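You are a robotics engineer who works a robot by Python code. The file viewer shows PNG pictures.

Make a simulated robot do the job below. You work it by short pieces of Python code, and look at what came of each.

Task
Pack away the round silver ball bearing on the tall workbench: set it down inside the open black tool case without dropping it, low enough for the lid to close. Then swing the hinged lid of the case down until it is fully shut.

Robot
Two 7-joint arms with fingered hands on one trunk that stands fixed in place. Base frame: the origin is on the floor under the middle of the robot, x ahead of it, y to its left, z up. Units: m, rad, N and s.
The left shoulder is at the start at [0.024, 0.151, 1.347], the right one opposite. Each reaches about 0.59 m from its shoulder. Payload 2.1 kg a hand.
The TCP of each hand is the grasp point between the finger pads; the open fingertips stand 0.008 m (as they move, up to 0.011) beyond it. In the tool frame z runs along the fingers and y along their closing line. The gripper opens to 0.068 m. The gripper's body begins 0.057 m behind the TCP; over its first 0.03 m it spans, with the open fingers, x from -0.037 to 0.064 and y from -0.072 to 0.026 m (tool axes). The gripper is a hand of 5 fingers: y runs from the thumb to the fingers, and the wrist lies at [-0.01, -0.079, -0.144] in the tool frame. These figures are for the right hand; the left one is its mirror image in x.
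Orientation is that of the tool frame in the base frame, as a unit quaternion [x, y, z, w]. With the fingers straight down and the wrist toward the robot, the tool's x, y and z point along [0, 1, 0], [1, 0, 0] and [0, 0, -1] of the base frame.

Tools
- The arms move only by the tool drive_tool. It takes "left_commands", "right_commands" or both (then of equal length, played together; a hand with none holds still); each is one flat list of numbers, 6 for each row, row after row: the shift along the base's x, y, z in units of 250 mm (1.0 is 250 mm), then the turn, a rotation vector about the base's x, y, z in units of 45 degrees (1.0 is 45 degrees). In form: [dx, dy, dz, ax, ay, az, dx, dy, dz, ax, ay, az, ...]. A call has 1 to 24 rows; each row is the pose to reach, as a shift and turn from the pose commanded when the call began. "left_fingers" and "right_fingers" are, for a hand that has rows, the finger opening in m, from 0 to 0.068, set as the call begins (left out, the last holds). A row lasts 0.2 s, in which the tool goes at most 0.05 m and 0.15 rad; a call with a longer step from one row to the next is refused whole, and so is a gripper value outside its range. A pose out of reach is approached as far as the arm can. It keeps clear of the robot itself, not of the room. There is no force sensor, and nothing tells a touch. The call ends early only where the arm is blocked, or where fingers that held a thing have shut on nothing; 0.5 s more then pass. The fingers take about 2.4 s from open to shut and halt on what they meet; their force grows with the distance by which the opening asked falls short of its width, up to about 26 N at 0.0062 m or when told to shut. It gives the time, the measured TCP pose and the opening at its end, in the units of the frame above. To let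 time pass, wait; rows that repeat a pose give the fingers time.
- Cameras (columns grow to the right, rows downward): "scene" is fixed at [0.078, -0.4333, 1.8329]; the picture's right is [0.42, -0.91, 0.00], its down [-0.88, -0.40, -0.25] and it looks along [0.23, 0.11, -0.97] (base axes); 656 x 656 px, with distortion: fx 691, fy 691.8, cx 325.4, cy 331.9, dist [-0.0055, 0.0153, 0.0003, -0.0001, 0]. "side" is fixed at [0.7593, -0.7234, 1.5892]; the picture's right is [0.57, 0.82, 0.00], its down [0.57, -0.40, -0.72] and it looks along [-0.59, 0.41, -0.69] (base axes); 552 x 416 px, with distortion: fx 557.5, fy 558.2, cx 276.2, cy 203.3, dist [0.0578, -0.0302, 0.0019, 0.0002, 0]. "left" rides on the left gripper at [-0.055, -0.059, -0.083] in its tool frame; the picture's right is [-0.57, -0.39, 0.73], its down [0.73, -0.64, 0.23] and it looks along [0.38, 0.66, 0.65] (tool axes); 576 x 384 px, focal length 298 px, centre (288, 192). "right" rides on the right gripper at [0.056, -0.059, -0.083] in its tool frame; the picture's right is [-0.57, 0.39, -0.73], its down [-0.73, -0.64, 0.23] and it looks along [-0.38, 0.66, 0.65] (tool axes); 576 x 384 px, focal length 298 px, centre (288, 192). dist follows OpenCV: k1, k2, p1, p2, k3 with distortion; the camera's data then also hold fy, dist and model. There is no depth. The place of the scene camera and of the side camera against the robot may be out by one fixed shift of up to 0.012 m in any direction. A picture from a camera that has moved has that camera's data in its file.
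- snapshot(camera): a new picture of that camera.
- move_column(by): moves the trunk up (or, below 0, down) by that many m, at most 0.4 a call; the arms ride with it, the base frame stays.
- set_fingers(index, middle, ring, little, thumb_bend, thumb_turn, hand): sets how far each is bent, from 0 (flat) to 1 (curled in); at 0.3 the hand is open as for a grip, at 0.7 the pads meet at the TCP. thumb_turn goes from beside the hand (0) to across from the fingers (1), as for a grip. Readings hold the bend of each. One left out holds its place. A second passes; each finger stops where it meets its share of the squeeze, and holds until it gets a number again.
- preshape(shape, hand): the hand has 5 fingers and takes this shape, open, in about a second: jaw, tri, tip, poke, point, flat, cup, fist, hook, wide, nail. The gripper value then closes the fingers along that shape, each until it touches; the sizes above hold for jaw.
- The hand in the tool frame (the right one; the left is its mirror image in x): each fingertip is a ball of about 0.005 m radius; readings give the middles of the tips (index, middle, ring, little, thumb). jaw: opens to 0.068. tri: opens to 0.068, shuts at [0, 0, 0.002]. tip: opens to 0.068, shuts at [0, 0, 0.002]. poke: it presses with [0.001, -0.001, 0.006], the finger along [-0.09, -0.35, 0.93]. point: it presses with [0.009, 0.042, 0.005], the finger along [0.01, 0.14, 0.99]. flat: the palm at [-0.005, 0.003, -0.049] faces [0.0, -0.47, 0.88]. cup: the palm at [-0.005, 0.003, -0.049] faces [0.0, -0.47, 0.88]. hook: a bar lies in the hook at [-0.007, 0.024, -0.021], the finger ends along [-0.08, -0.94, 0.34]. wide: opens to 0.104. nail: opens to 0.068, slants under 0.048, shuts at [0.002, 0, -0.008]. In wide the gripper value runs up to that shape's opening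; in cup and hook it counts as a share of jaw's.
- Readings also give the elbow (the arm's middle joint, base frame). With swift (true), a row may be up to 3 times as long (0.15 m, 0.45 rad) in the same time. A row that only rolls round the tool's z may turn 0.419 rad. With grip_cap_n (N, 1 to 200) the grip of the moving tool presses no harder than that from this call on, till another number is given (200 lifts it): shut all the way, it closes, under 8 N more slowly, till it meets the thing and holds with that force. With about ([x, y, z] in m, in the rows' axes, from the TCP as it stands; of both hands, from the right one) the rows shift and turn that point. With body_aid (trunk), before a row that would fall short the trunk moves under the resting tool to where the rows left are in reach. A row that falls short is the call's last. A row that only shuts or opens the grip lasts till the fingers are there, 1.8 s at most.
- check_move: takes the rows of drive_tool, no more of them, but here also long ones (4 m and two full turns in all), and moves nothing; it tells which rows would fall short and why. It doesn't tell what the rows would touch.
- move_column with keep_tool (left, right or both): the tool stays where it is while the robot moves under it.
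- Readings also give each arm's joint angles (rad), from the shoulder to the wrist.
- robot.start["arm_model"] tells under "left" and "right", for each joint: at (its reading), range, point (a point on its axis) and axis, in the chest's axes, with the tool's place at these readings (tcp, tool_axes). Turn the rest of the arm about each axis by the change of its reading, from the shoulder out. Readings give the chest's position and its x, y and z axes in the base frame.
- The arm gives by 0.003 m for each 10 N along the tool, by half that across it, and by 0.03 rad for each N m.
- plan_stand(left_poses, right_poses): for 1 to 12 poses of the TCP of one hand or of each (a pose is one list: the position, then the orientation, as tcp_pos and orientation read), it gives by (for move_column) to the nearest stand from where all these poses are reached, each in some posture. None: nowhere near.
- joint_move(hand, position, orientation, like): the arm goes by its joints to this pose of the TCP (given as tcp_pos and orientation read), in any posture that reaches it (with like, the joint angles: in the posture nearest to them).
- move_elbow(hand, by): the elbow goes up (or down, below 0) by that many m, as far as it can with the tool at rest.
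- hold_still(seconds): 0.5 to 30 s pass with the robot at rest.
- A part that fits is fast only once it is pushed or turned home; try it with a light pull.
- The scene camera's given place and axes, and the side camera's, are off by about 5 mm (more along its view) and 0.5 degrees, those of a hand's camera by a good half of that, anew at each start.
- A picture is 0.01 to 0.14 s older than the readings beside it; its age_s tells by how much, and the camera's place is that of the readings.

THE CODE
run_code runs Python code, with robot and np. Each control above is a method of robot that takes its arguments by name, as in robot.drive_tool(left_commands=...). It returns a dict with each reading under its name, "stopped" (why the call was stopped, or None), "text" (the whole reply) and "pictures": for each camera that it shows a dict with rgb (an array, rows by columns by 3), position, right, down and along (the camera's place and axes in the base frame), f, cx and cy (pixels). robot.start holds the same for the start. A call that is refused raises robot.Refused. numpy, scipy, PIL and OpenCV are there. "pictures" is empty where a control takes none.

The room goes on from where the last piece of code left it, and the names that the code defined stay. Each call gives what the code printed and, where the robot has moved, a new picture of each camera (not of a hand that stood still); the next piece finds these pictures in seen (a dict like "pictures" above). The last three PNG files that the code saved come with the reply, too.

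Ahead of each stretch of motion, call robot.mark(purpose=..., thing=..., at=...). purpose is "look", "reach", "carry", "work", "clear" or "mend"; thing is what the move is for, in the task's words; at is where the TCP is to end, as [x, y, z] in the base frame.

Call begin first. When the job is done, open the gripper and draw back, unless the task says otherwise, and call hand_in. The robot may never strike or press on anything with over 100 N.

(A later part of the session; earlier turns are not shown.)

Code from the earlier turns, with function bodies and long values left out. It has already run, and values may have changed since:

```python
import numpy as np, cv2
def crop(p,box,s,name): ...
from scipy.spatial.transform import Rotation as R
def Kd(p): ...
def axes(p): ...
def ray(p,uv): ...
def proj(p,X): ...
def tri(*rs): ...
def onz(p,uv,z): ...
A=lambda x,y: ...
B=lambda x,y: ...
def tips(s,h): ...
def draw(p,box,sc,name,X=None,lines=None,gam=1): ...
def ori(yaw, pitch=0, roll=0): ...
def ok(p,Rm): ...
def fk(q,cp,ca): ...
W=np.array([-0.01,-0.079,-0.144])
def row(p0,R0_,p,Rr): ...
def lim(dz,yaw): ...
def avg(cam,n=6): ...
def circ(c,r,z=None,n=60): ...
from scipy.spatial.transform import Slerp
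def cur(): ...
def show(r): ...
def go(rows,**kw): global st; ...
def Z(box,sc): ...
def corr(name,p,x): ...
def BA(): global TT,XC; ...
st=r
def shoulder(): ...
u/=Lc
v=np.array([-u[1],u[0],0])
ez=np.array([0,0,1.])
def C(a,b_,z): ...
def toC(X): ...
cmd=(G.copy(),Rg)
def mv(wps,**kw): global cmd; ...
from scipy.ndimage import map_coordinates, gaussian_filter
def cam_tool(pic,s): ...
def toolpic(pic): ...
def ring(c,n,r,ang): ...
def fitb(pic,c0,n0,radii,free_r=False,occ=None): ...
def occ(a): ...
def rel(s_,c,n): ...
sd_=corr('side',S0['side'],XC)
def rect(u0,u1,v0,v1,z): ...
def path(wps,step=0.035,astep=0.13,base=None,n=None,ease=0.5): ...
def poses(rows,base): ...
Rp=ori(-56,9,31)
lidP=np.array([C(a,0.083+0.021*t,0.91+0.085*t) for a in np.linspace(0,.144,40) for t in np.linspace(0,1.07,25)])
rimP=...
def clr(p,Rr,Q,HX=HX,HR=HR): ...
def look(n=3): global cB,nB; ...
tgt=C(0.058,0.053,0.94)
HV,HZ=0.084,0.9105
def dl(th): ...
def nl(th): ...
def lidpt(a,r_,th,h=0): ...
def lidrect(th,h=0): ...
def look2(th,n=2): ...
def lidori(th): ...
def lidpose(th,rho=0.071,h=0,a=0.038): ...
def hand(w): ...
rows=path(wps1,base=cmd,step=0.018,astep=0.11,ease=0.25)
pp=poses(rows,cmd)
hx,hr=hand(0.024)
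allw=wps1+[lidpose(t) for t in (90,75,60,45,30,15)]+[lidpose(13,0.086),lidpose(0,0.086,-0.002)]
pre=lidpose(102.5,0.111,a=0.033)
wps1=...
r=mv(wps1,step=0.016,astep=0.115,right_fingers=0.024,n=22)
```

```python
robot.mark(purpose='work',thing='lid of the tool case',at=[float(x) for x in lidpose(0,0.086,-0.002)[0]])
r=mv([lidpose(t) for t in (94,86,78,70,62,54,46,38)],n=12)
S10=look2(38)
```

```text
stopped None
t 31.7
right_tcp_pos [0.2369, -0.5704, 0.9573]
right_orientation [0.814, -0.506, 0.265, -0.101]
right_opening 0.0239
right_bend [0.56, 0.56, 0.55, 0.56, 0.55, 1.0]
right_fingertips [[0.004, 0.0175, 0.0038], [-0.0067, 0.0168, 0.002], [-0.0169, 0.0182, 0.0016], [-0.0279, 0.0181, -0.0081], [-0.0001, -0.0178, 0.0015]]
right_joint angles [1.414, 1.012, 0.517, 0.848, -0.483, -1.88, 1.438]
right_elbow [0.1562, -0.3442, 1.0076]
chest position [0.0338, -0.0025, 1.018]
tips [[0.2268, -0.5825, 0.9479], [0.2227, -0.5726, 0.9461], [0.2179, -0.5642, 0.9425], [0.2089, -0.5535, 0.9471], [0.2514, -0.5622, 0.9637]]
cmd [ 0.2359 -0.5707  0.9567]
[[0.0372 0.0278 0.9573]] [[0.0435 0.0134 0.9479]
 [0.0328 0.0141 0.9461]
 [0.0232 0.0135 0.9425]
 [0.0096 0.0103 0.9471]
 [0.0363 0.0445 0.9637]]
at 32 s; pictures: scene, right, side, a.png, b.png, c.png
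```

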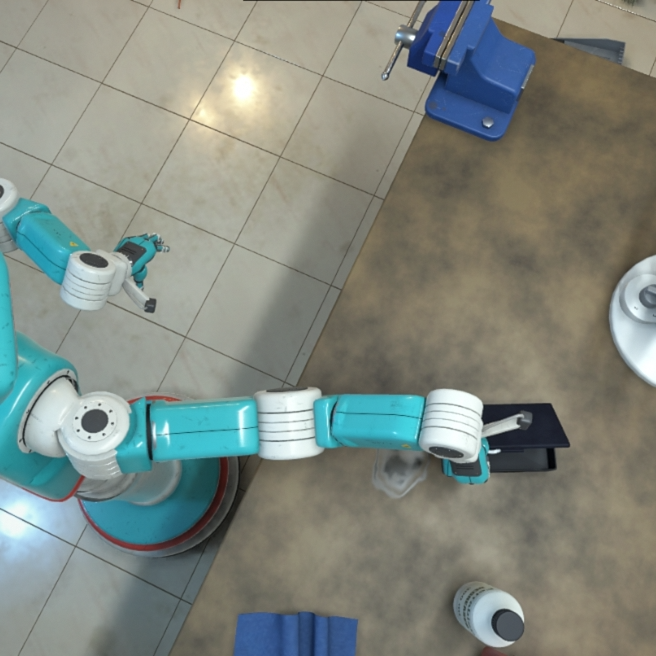

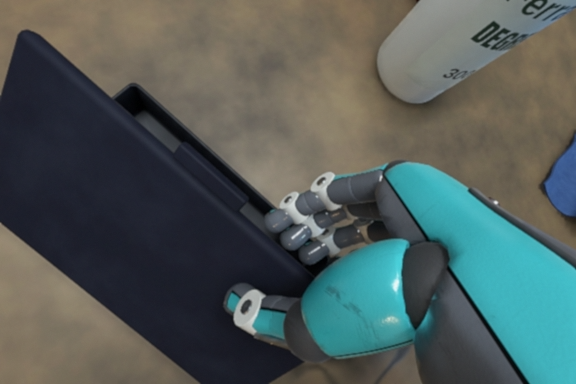

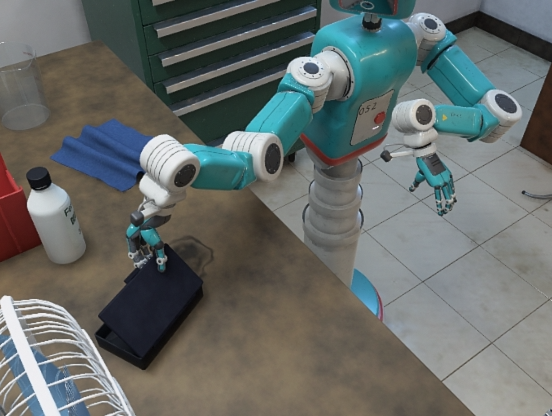

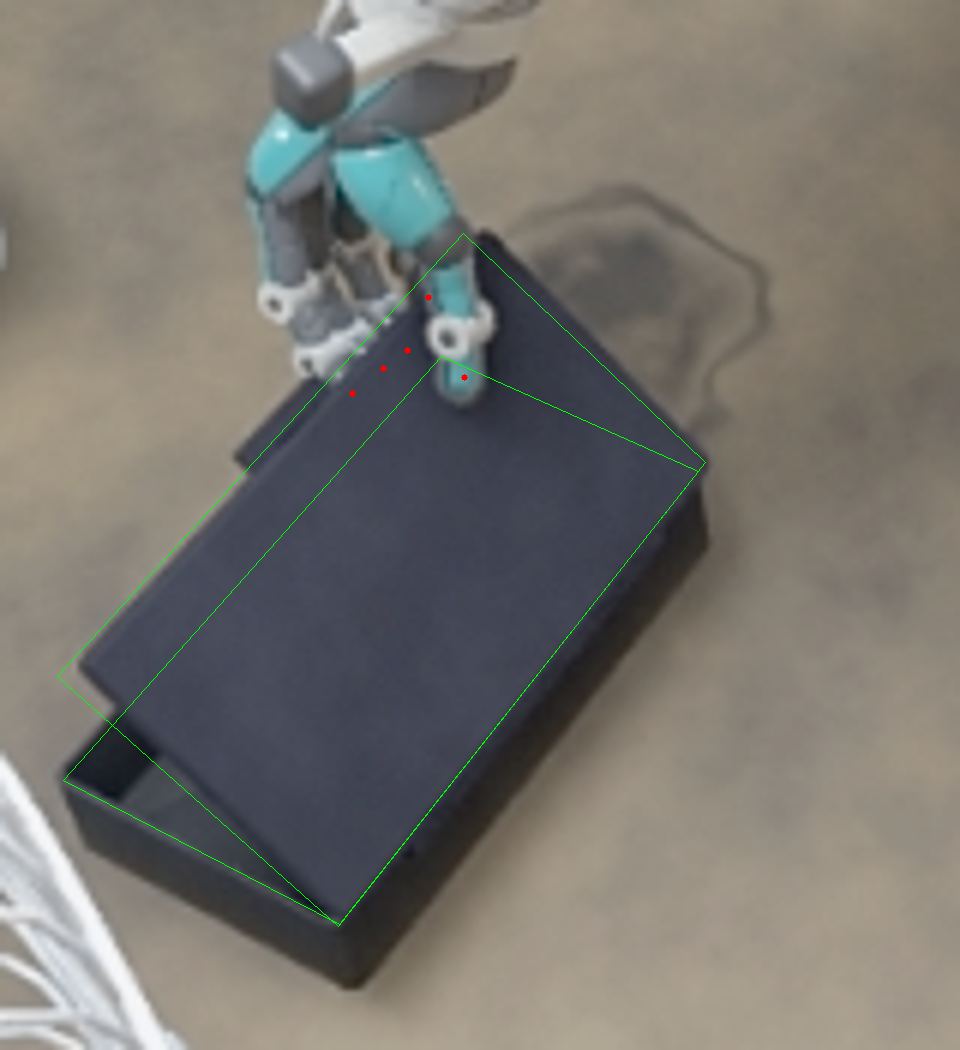

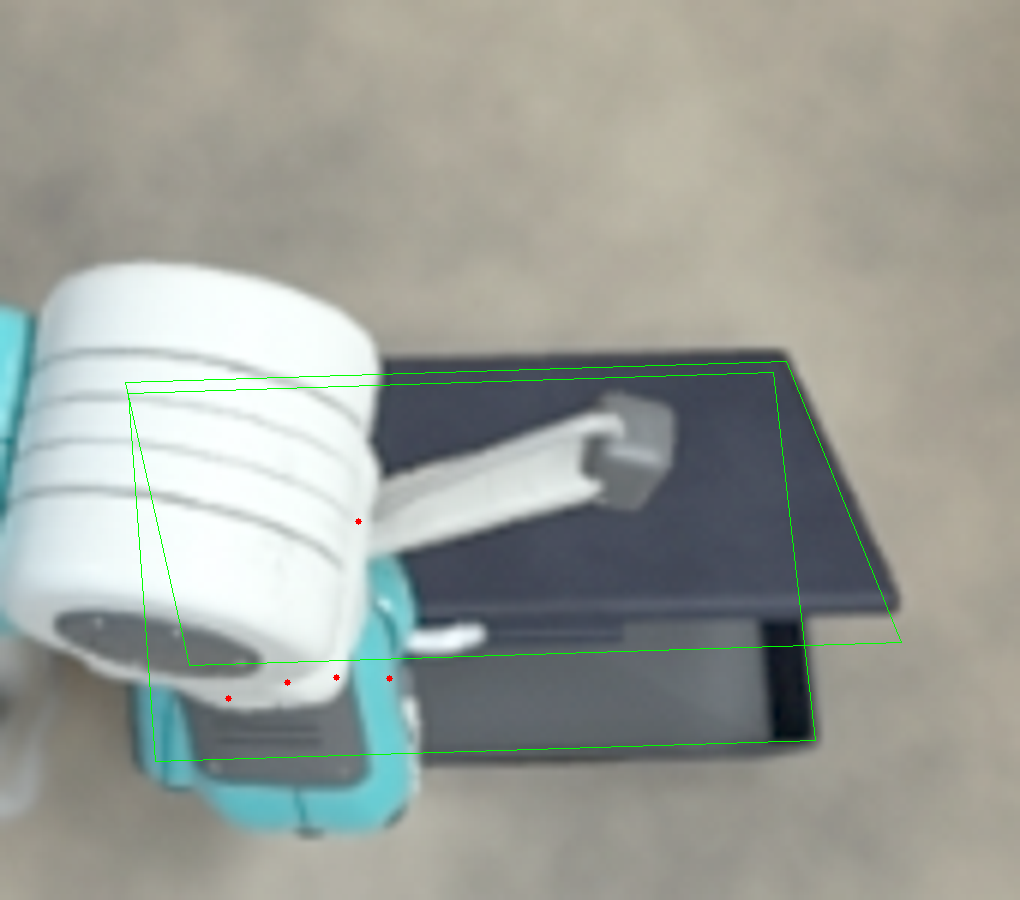

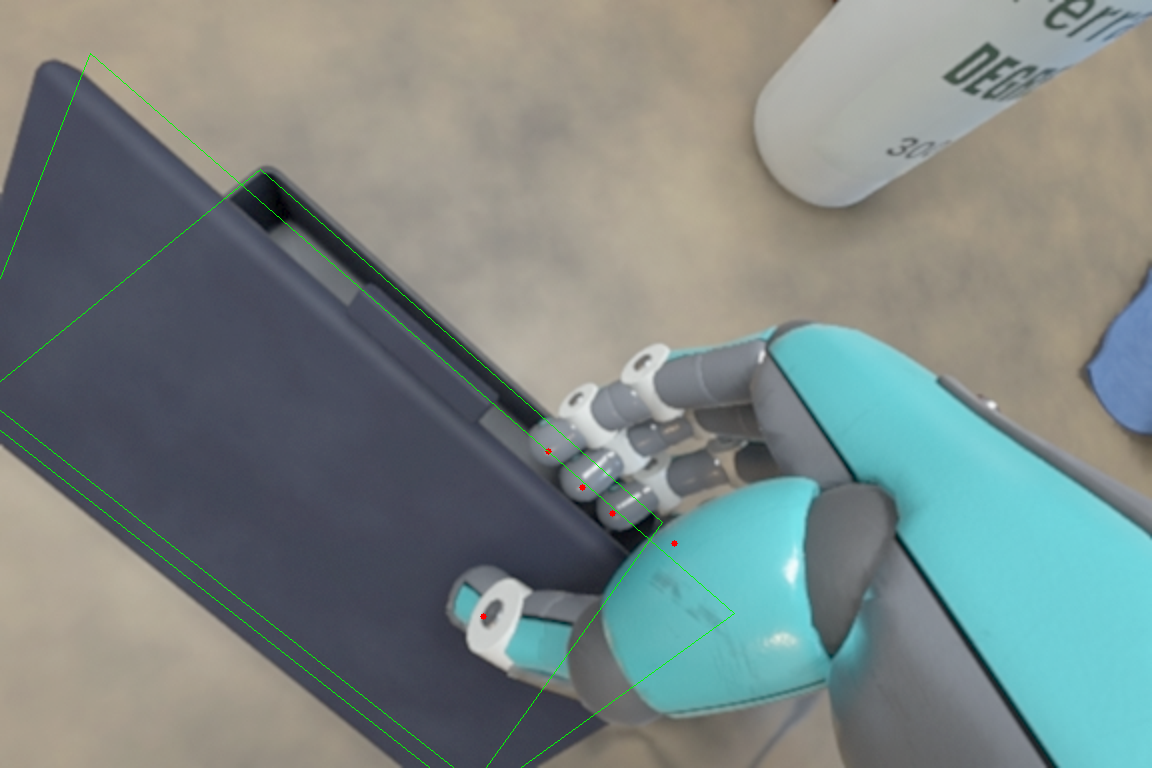

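```python
X,e=tri(ray(corr('scene',S10['scene'],XC),Z((420,345),6)(897,603)),ray(corr('side',S10['side'],XC),Z((85,205),6)(82,664)),ray(corr('right',S10['right'],XC),Z((0,0),2)(54,68)))
c_=toC(X)[0];print(c_,e,np.degrees(np.arctan2(c_[2]-HZ,HV-c_[1])),np.hypot(c_[2]-HZ,HV-c_[1]))
wps2=[lidpose(29,0.076),lidpose(20,0.083,a=0.037),lidpose(11,0.087,a=0.036),lidpose(0,0.087,-0.001,a=0.036)]
rows=path(wps2,base=cmd,n=10)
for p_,R_ in poses(rows,cmd):
    print(toC(p_+R_.apply(hx[[1,4]])).tolist(),round(np.linalg.norm(p_+R_.apply(W)-shoulder()),3),clr(p_,R_,rimP,hx,hr))
print(robot.check_move(right_commands=rows)['text'])
```

```text
[0.1435 0.023  0.9689] [np.float64(0.000864078912278516), np.float64(0.00029212365836736625), np.float64(0.0007806149363280639)] 43.75255035454238 0.08444856422698968
[[0.0327, 0.0116, 0.9432], [0.0365, 0.0409, 0.9615]] 0.407 (np.float64(0.0289), 7)
[[0.0327, 0.0092, 0.9413], [0.0366, 0.0382, 0.9601]] 0.408 (np.float64(0.0271), 2)
[[0.0327, 0.0057, 0.9385], [0.0366, 0.0342, 0.958]] 0.409 (np.float64(0.0238), 2)
[[0.0324, 0.0011, 0.9348], [0.0364, 0.0289, 0.9552]] 0.411 (np.float64(0.02), 2)
[[0.0318, -0.0045, 0.9302], [0.0359, 0.0225, 0.9517]] 0.413 (np.float64(0.0167), 2)
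[[0.0309, -0.0104, 0.9232], [0.0352, 0.0158, 0.9456]] 0.414 (np.float64(0.0137), 2)
[[0.0303, -0.0143, 0.9142], [0.0347, 0.0114, 0.9371]] 0.414 (np.float64(0.0121), 1)
[[0.0303, -0.0152, 0.9071], [0.0347, 0.0104, 0.93]] 0.413 (np.float64(0.0123), 1)
[[0.0303, -0.0156, 0.9017], [0.0347, 0.0101, 0.9247]] 0.413 (np.float64(0.0121), 4)
[[0.0303, -0.0157, 0.8975], [0.0347, 0.01, 0.9205]] 0.412 (np.float64(0.0085), 4)
every row is in reach
right fingertips at the last pose, as now bent (base frame): [[0.198, -0.594, 0.9], [0.194, -0.584, 0.898], [0.189, -0.574, 0.896], [0.18, -0.565, 0.9], [0.22, -0.575, 0.921]]
at 32 s; pictures: scene, side
```

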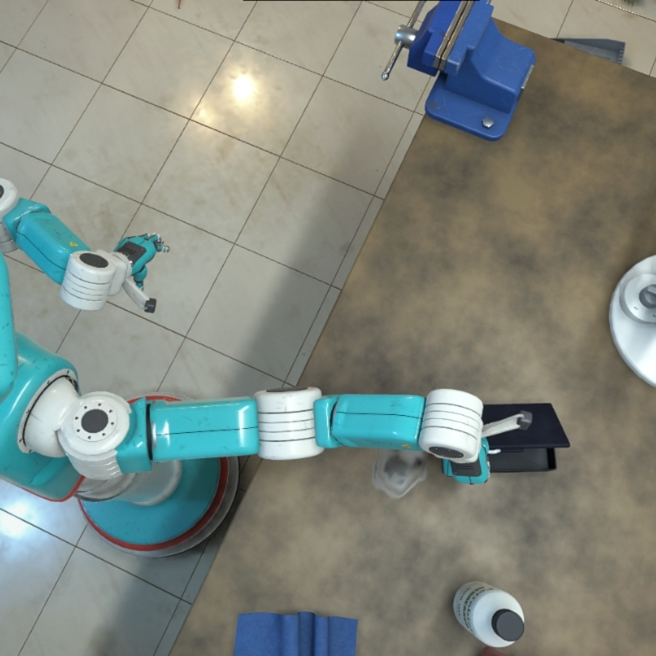

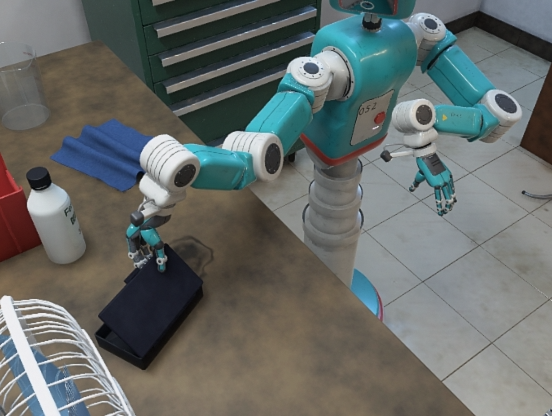

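```python
wps2=[lidpose(29,0.075),lidpose(20,0.081,a=0.037),lidpose(11,0.085,a=0.037),lidpose(0,0.085,-0.002,a=0.037)]
r=mv(wps2,n=10)
S11=look2(0,3)
```

```text
stopped None
t 34.1
right_tcp_pos [0.2086, -0.5831, 0.9117]
right_orientation [0.789, -0.505, 0.288, -0.197]
right_opening 0.0242
right_bend [0.56, 0.56, 0.55, 0.56, 0.55, 1.0]
right_fingertips [[0.004, 0.0175, 0.0038], [-0.0067, 0.0168, 0.002], [-0.0169, 0.0182, 0.0016], [-0.0279, 0.0181, -0.0081], [0.001, -0.0183, 0.002]]
right_joint angles [1.243, 1.098, 0.846, 0.759, -0.387, -1.805, 1.36]
right_elbow [0.1326, -0.3523, 0.9902]
chest position [0.0335, -0.0025, 1.018]
tips [[0.2004, -0.5939, 0.8993], [0.1963, -0.5839, 0.8984], [0.1917, -0.5752, 0.8952], [0.1819, -0.5653, 0.8998], [0.2227, -0.5764, 0.9215]]
cmd [ 0.2091 -0.5831  0.9108]
[[ 0.0359 -0.0032  0.9117]] [[ 0.0419 -0.0153  0.8993]
 [ 0.0311 -0.0146  0.8984]
 [ 0.0213 -0.0147  0.8952]
 [ 0.0081 -0.0191  0.8998]
 [ 0.0363  0.0125  0.9215]]
at 34 s; pictures: scene, right, side, a.png, b.png, c.png
```

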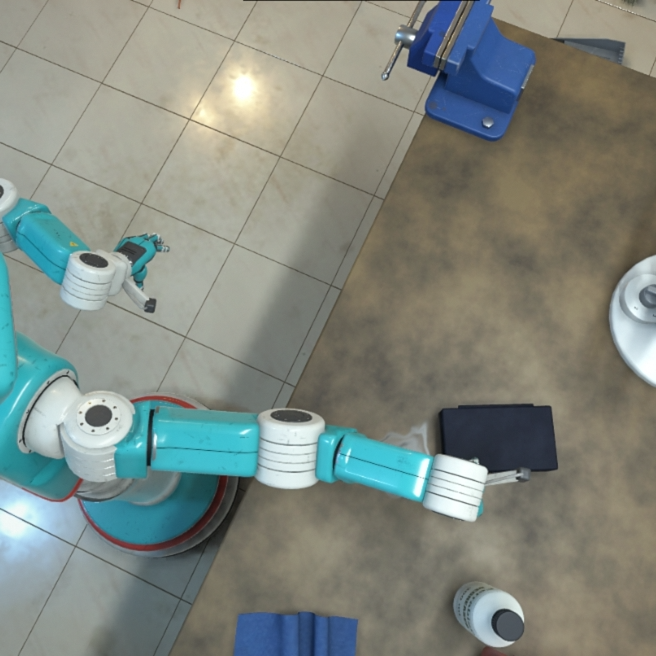

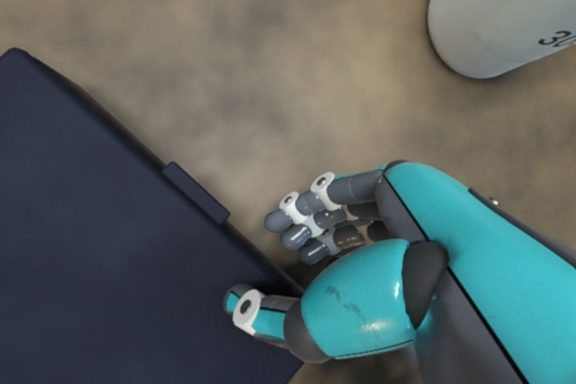

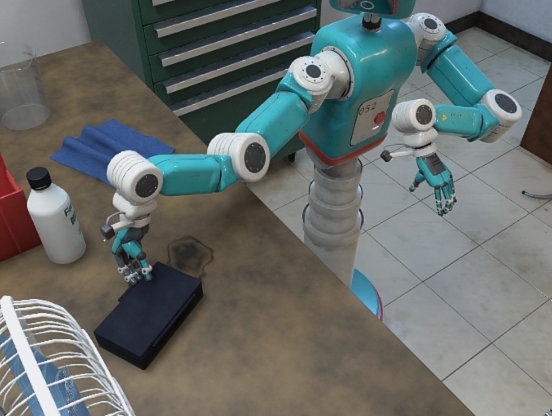

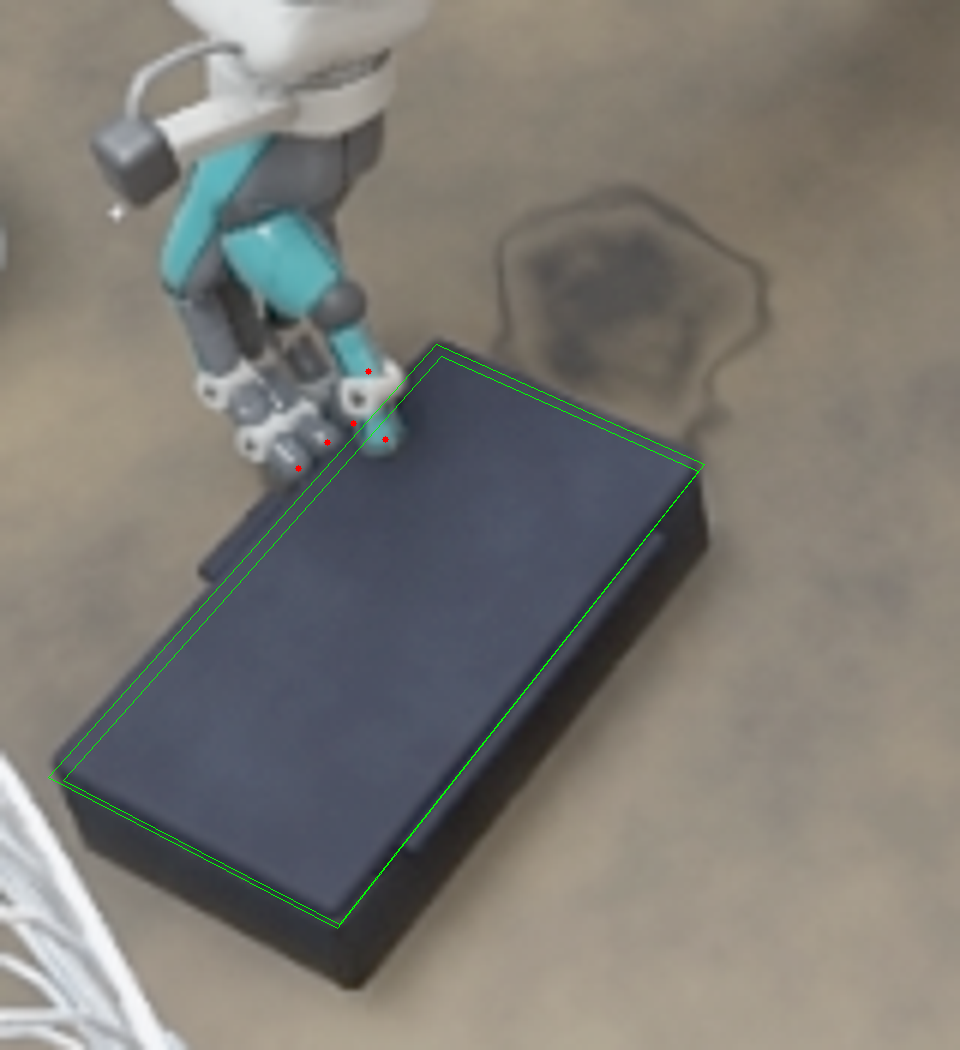

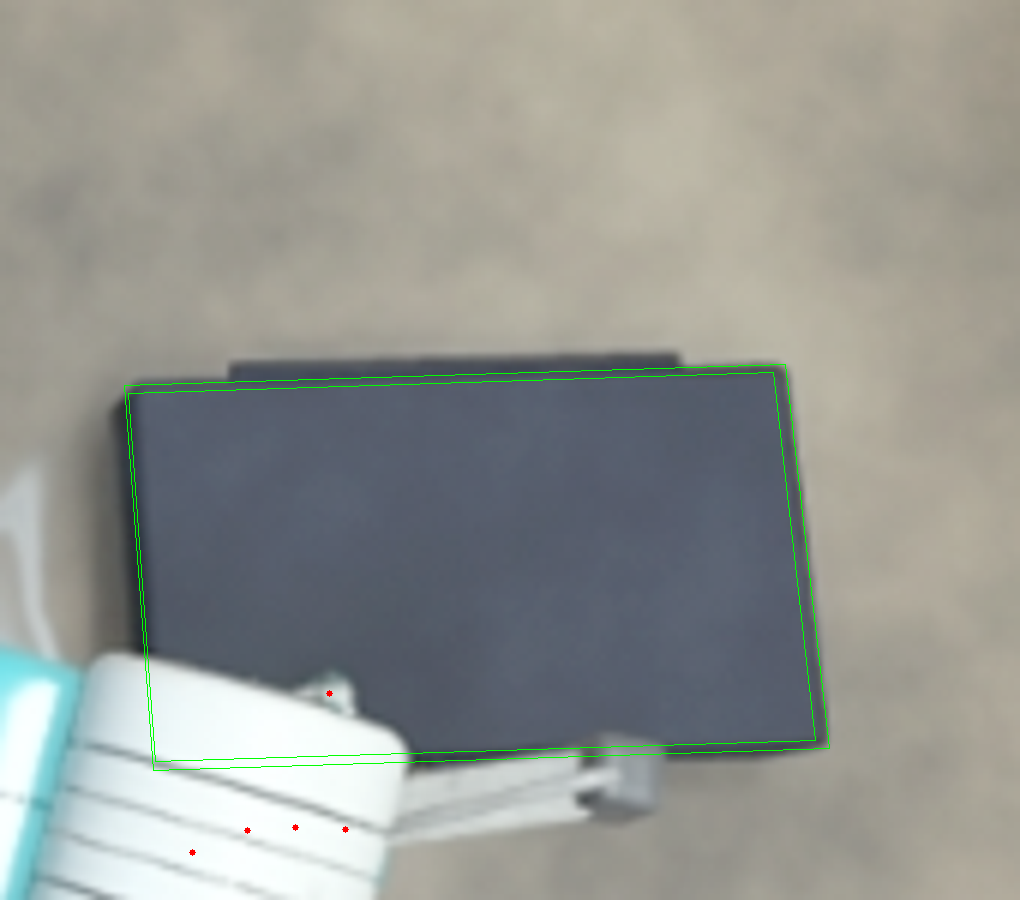

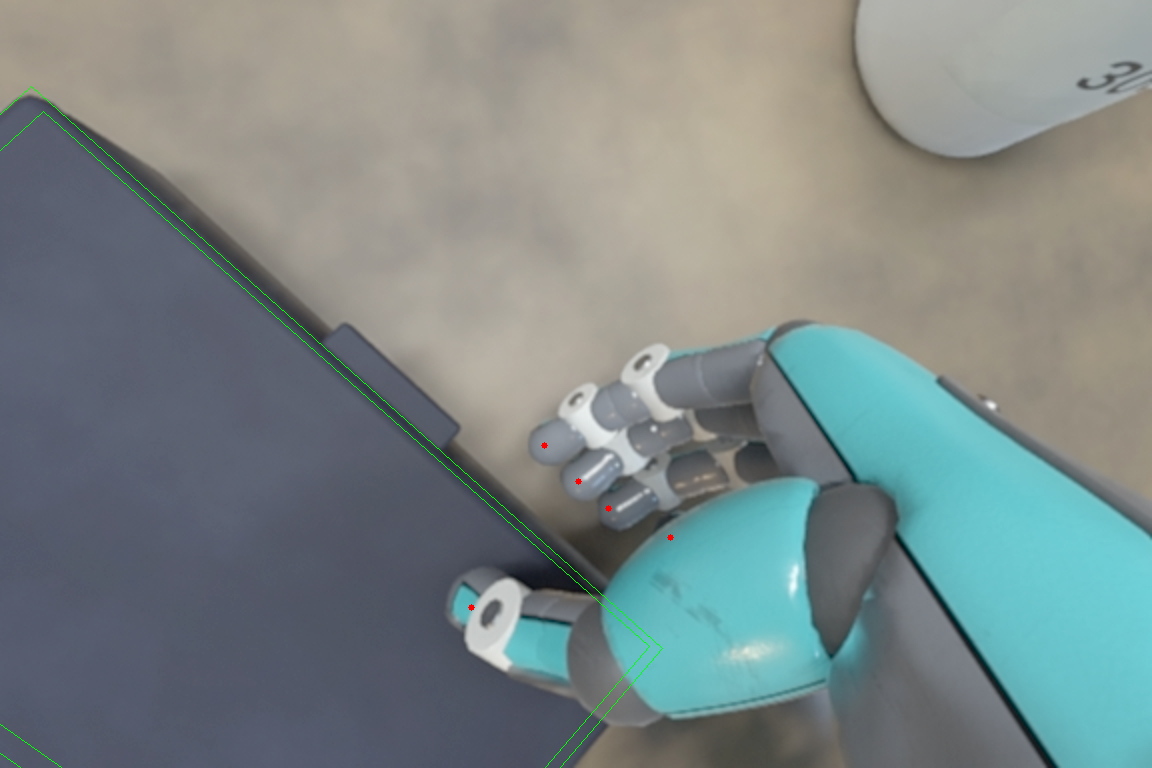

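```python
s11=corr('side',avg('side',8),XC)
draw(s11,(88,305,168,375),13,'a.png',gam=0.45)
draw(sd_,(88,305,168,375),13,'b.png',gam=0.45)
def edge_z(pic,a,b_):
    g=pic['rgb'][...,0].astype(float);zs=np.arange(0.902,0.926,0.0001)
    U=proj(pic,np.array([C(a,b_,z_) for z_ in zs]));pr=map_coordinates(g,[U[:,1],U[:,0]],order=1)
    m=(pr[:15].mean()+pr[-15:].mean())/2;return zs[np.argmax(pr>m)]
for nm,pic in (('rim',sd_),('lid',s11)):
    print(nm,'near end',[round(edge_z(pic,-0.001,b_),4) for b_ in np.arange(0.006,0.08,0.008)])
    print(nm,'front',[round(edge_z(pic,a,-0.001),4) for a in (0.1,0.11,0.12,0.13)])
```

```text
rim near end [np.float64(0.908), np.float64(0.908), np.float64(0.9063), np.float64(0.908), np.float64(0.9054), np.float64(0.9052), np.float64(0.9117), np.float64(0.9182), np.float64(0.902), np.float64(0.902)]
rim front [np.float64(0.9094), np.float64(0.9098), np.float64(0.9099), np.float64(0.9102)]
lid near end [np.float64(0.9139), np.float64(0.9145), np.float64(0.9136), np.float64(0.915), np.float64(0.912), np.float64(0.9111), np.float64(0.912), np.float64(0.9136), np.float64(0.9139), np.float64(0.9155)]
lid front [np.float64(0.9159), np.float64(0.9164), np.float64(0.9166), np.float64(0.9165)]
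at 34 s; pictures: a.png, b.png
```

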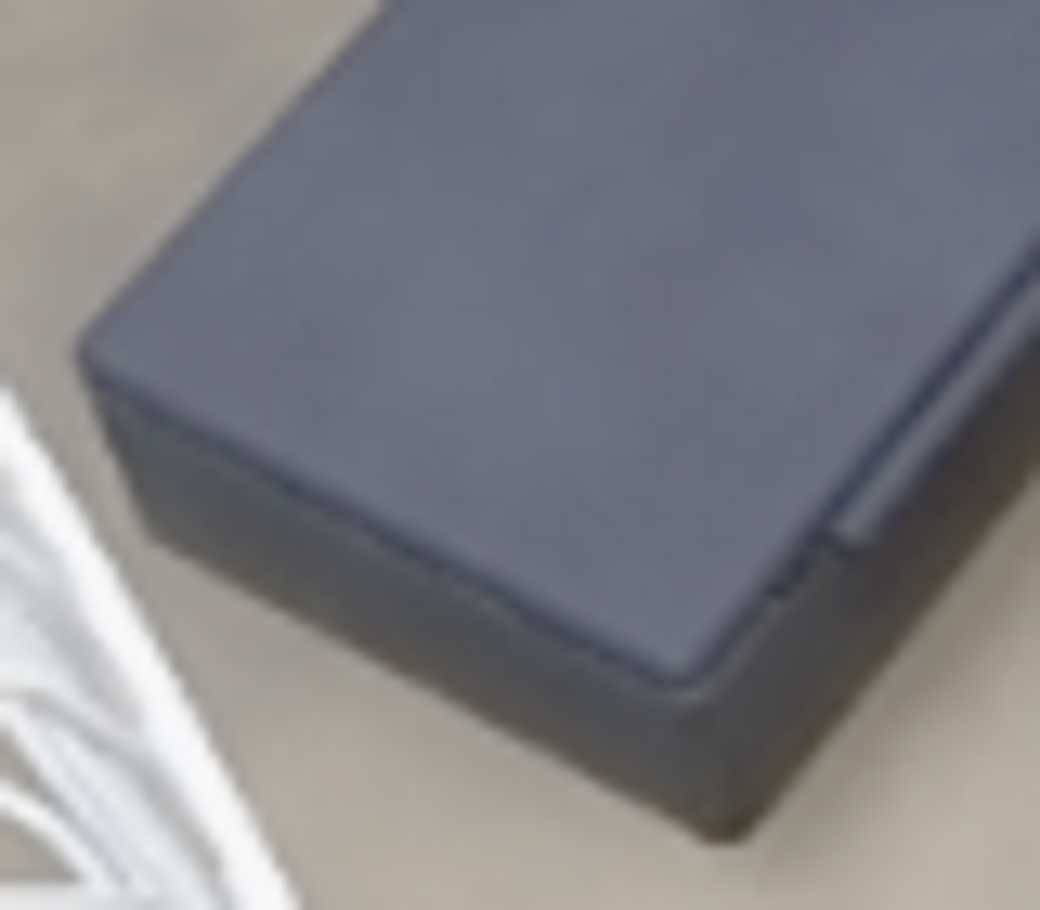

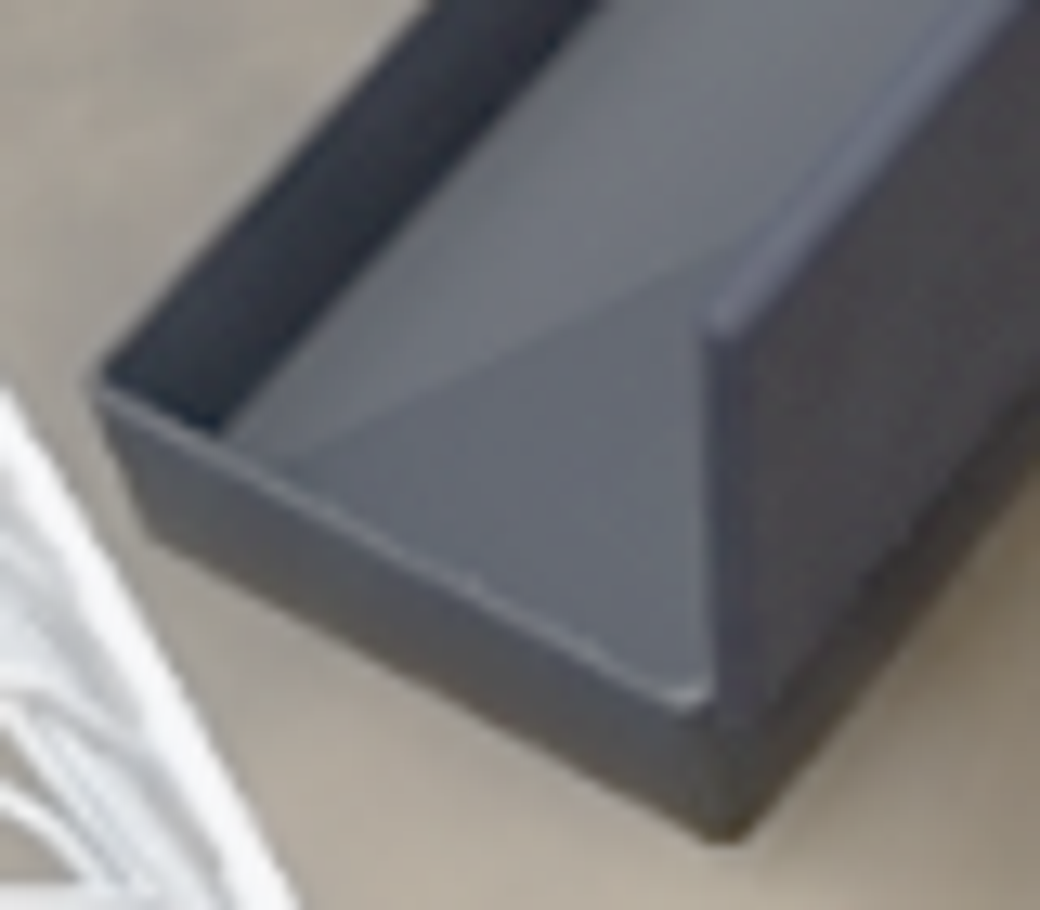

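```python
Rf=R.from_rotvec(u*np.radians(20))*ori(-132,0,27)
pf=C(-0.03,0.012,1.04)
Rm_=Slerp([0,1],R.concatenate([cmd[1],Rf]))([0.2])[0]
print(np.linalg.norm(pf+Rf.apply(W)-shoulder()),pf+Rf.apply(W))
robot.mark(purpose='clear',thing='lid of the tool case',at=[float(x) for x in pf])
r=mv([(C(0.026,-0.003,0.955),Rm_),(pf,Rf)],step=0.02,astep=0.09,right_fingers=0.068)
sF=corr('side',avg('side',6),XC)
print('front',[round(edge_z(sF,a,-0.001),4) for a in (0.01,0.03,0.1,0.11,0.12,0.13)],'rim',[round(edge_z(sd_,a,-0.001),4) for a in (0.01,0.03,0.1,0.11,0.12,0.13)])
draw(sF,(85,245,225,380),7,'a.png',gam=0.5)
```

```text
0.3341630494022003 [ 0.15005874 -0.42900394  1.17211466]
stopped None
t 36.3
right_tcp_pos [0.1932, -0.5164, 1.0408]
right_orientation [0.866, -0.373, 0.329, -0.04]
right_opening 0.0646
right_bend [0.31, 0.3, 0.3, 0.3, 0.34, 0.98]
right_fingertips [[0.004, 0.0364, 0.0022], [-0.0073, 0.0379, 0.0029], [-0.0179, 0.0397, 0.0005], [-0.0289, 0.0382, -0.0133], [0.0001, -0.0393, 0.0011]]
right_joint angles [1.56, 0.759, 0.714, 1.583, -0.913, -2.012, 0.7]
right_elbow [0.1995, -0.3116, 1.0126]
chest position [0.0346, -0.0022, 1.0167]
tips [[0.174, -0.5456, 1.0298], [0.1677, -0.5392, 1.0227], [0.1598, -0.533, 1.0182], [0.1469, -0.522, 1.0235], [0.2183, -0.4884, 1.0524]]
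cmd [ 0.1928 -0.5173  1.04  ]
front [np.float64(0.9147), np.float64(0.9153), np.float64(0.9158), np.float64(0.9164), np.float64(0.9166), np.float64(0.9165)] rim [np.float64(0.9085), np.float64(0.9089), np.float64(0.9094), np.float64(0.9098), np.float64(0.9099), np.float64(0.9102)]
at 36 s; pictures: scene, right, side, a.png
```

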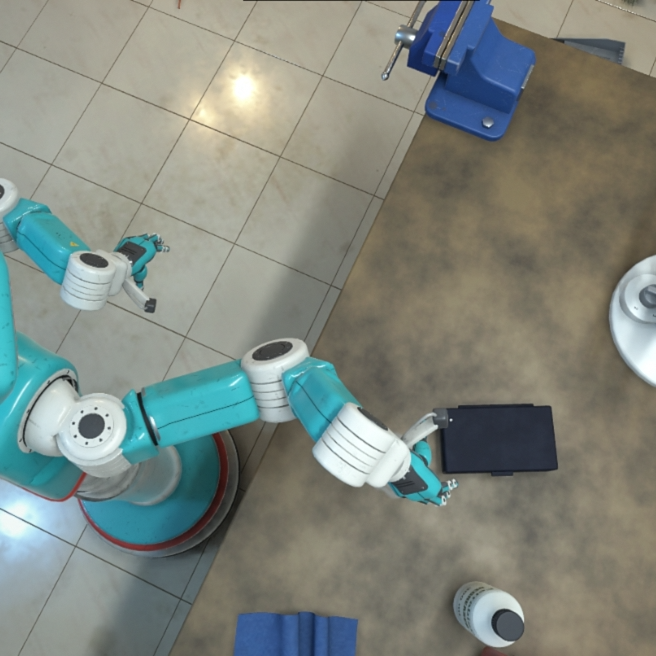

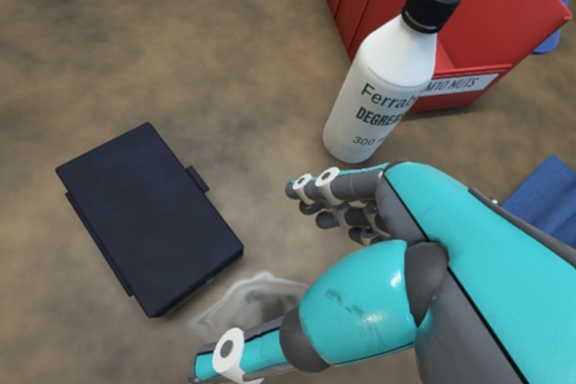

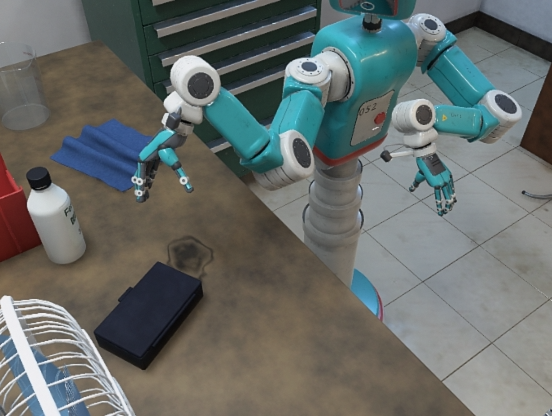

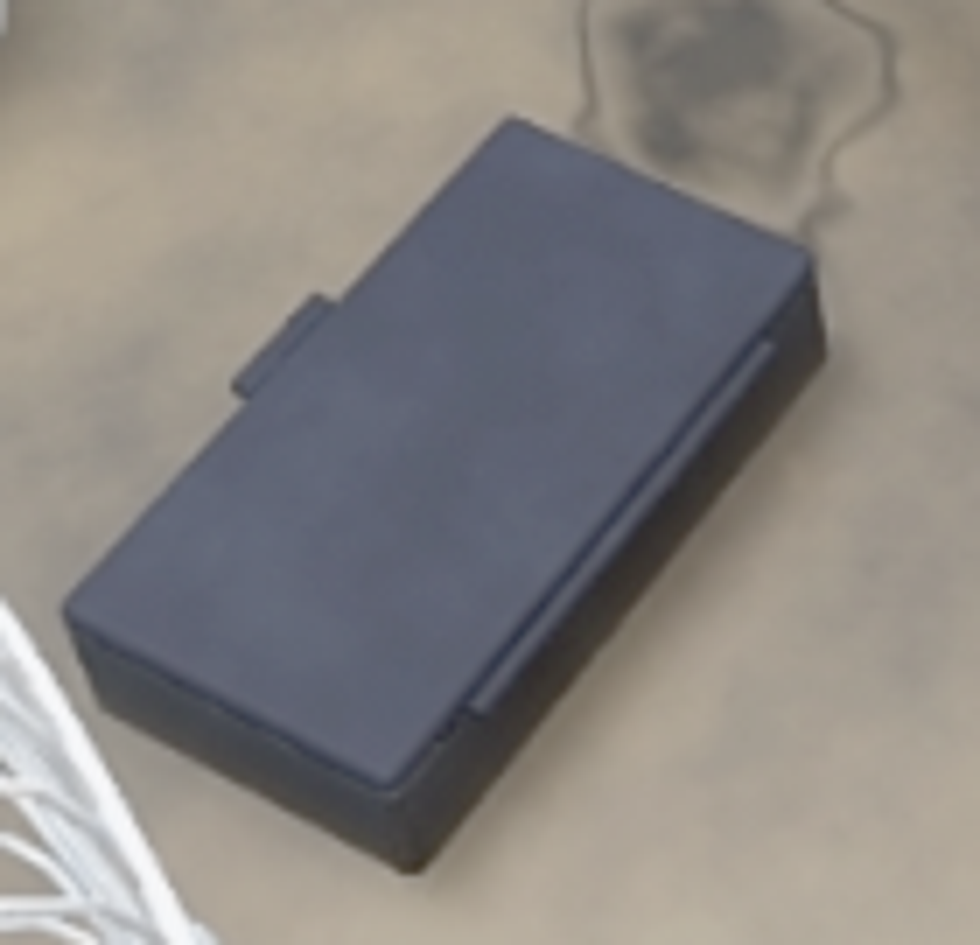

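Request:
hand_in()

```text
Handed in.
```

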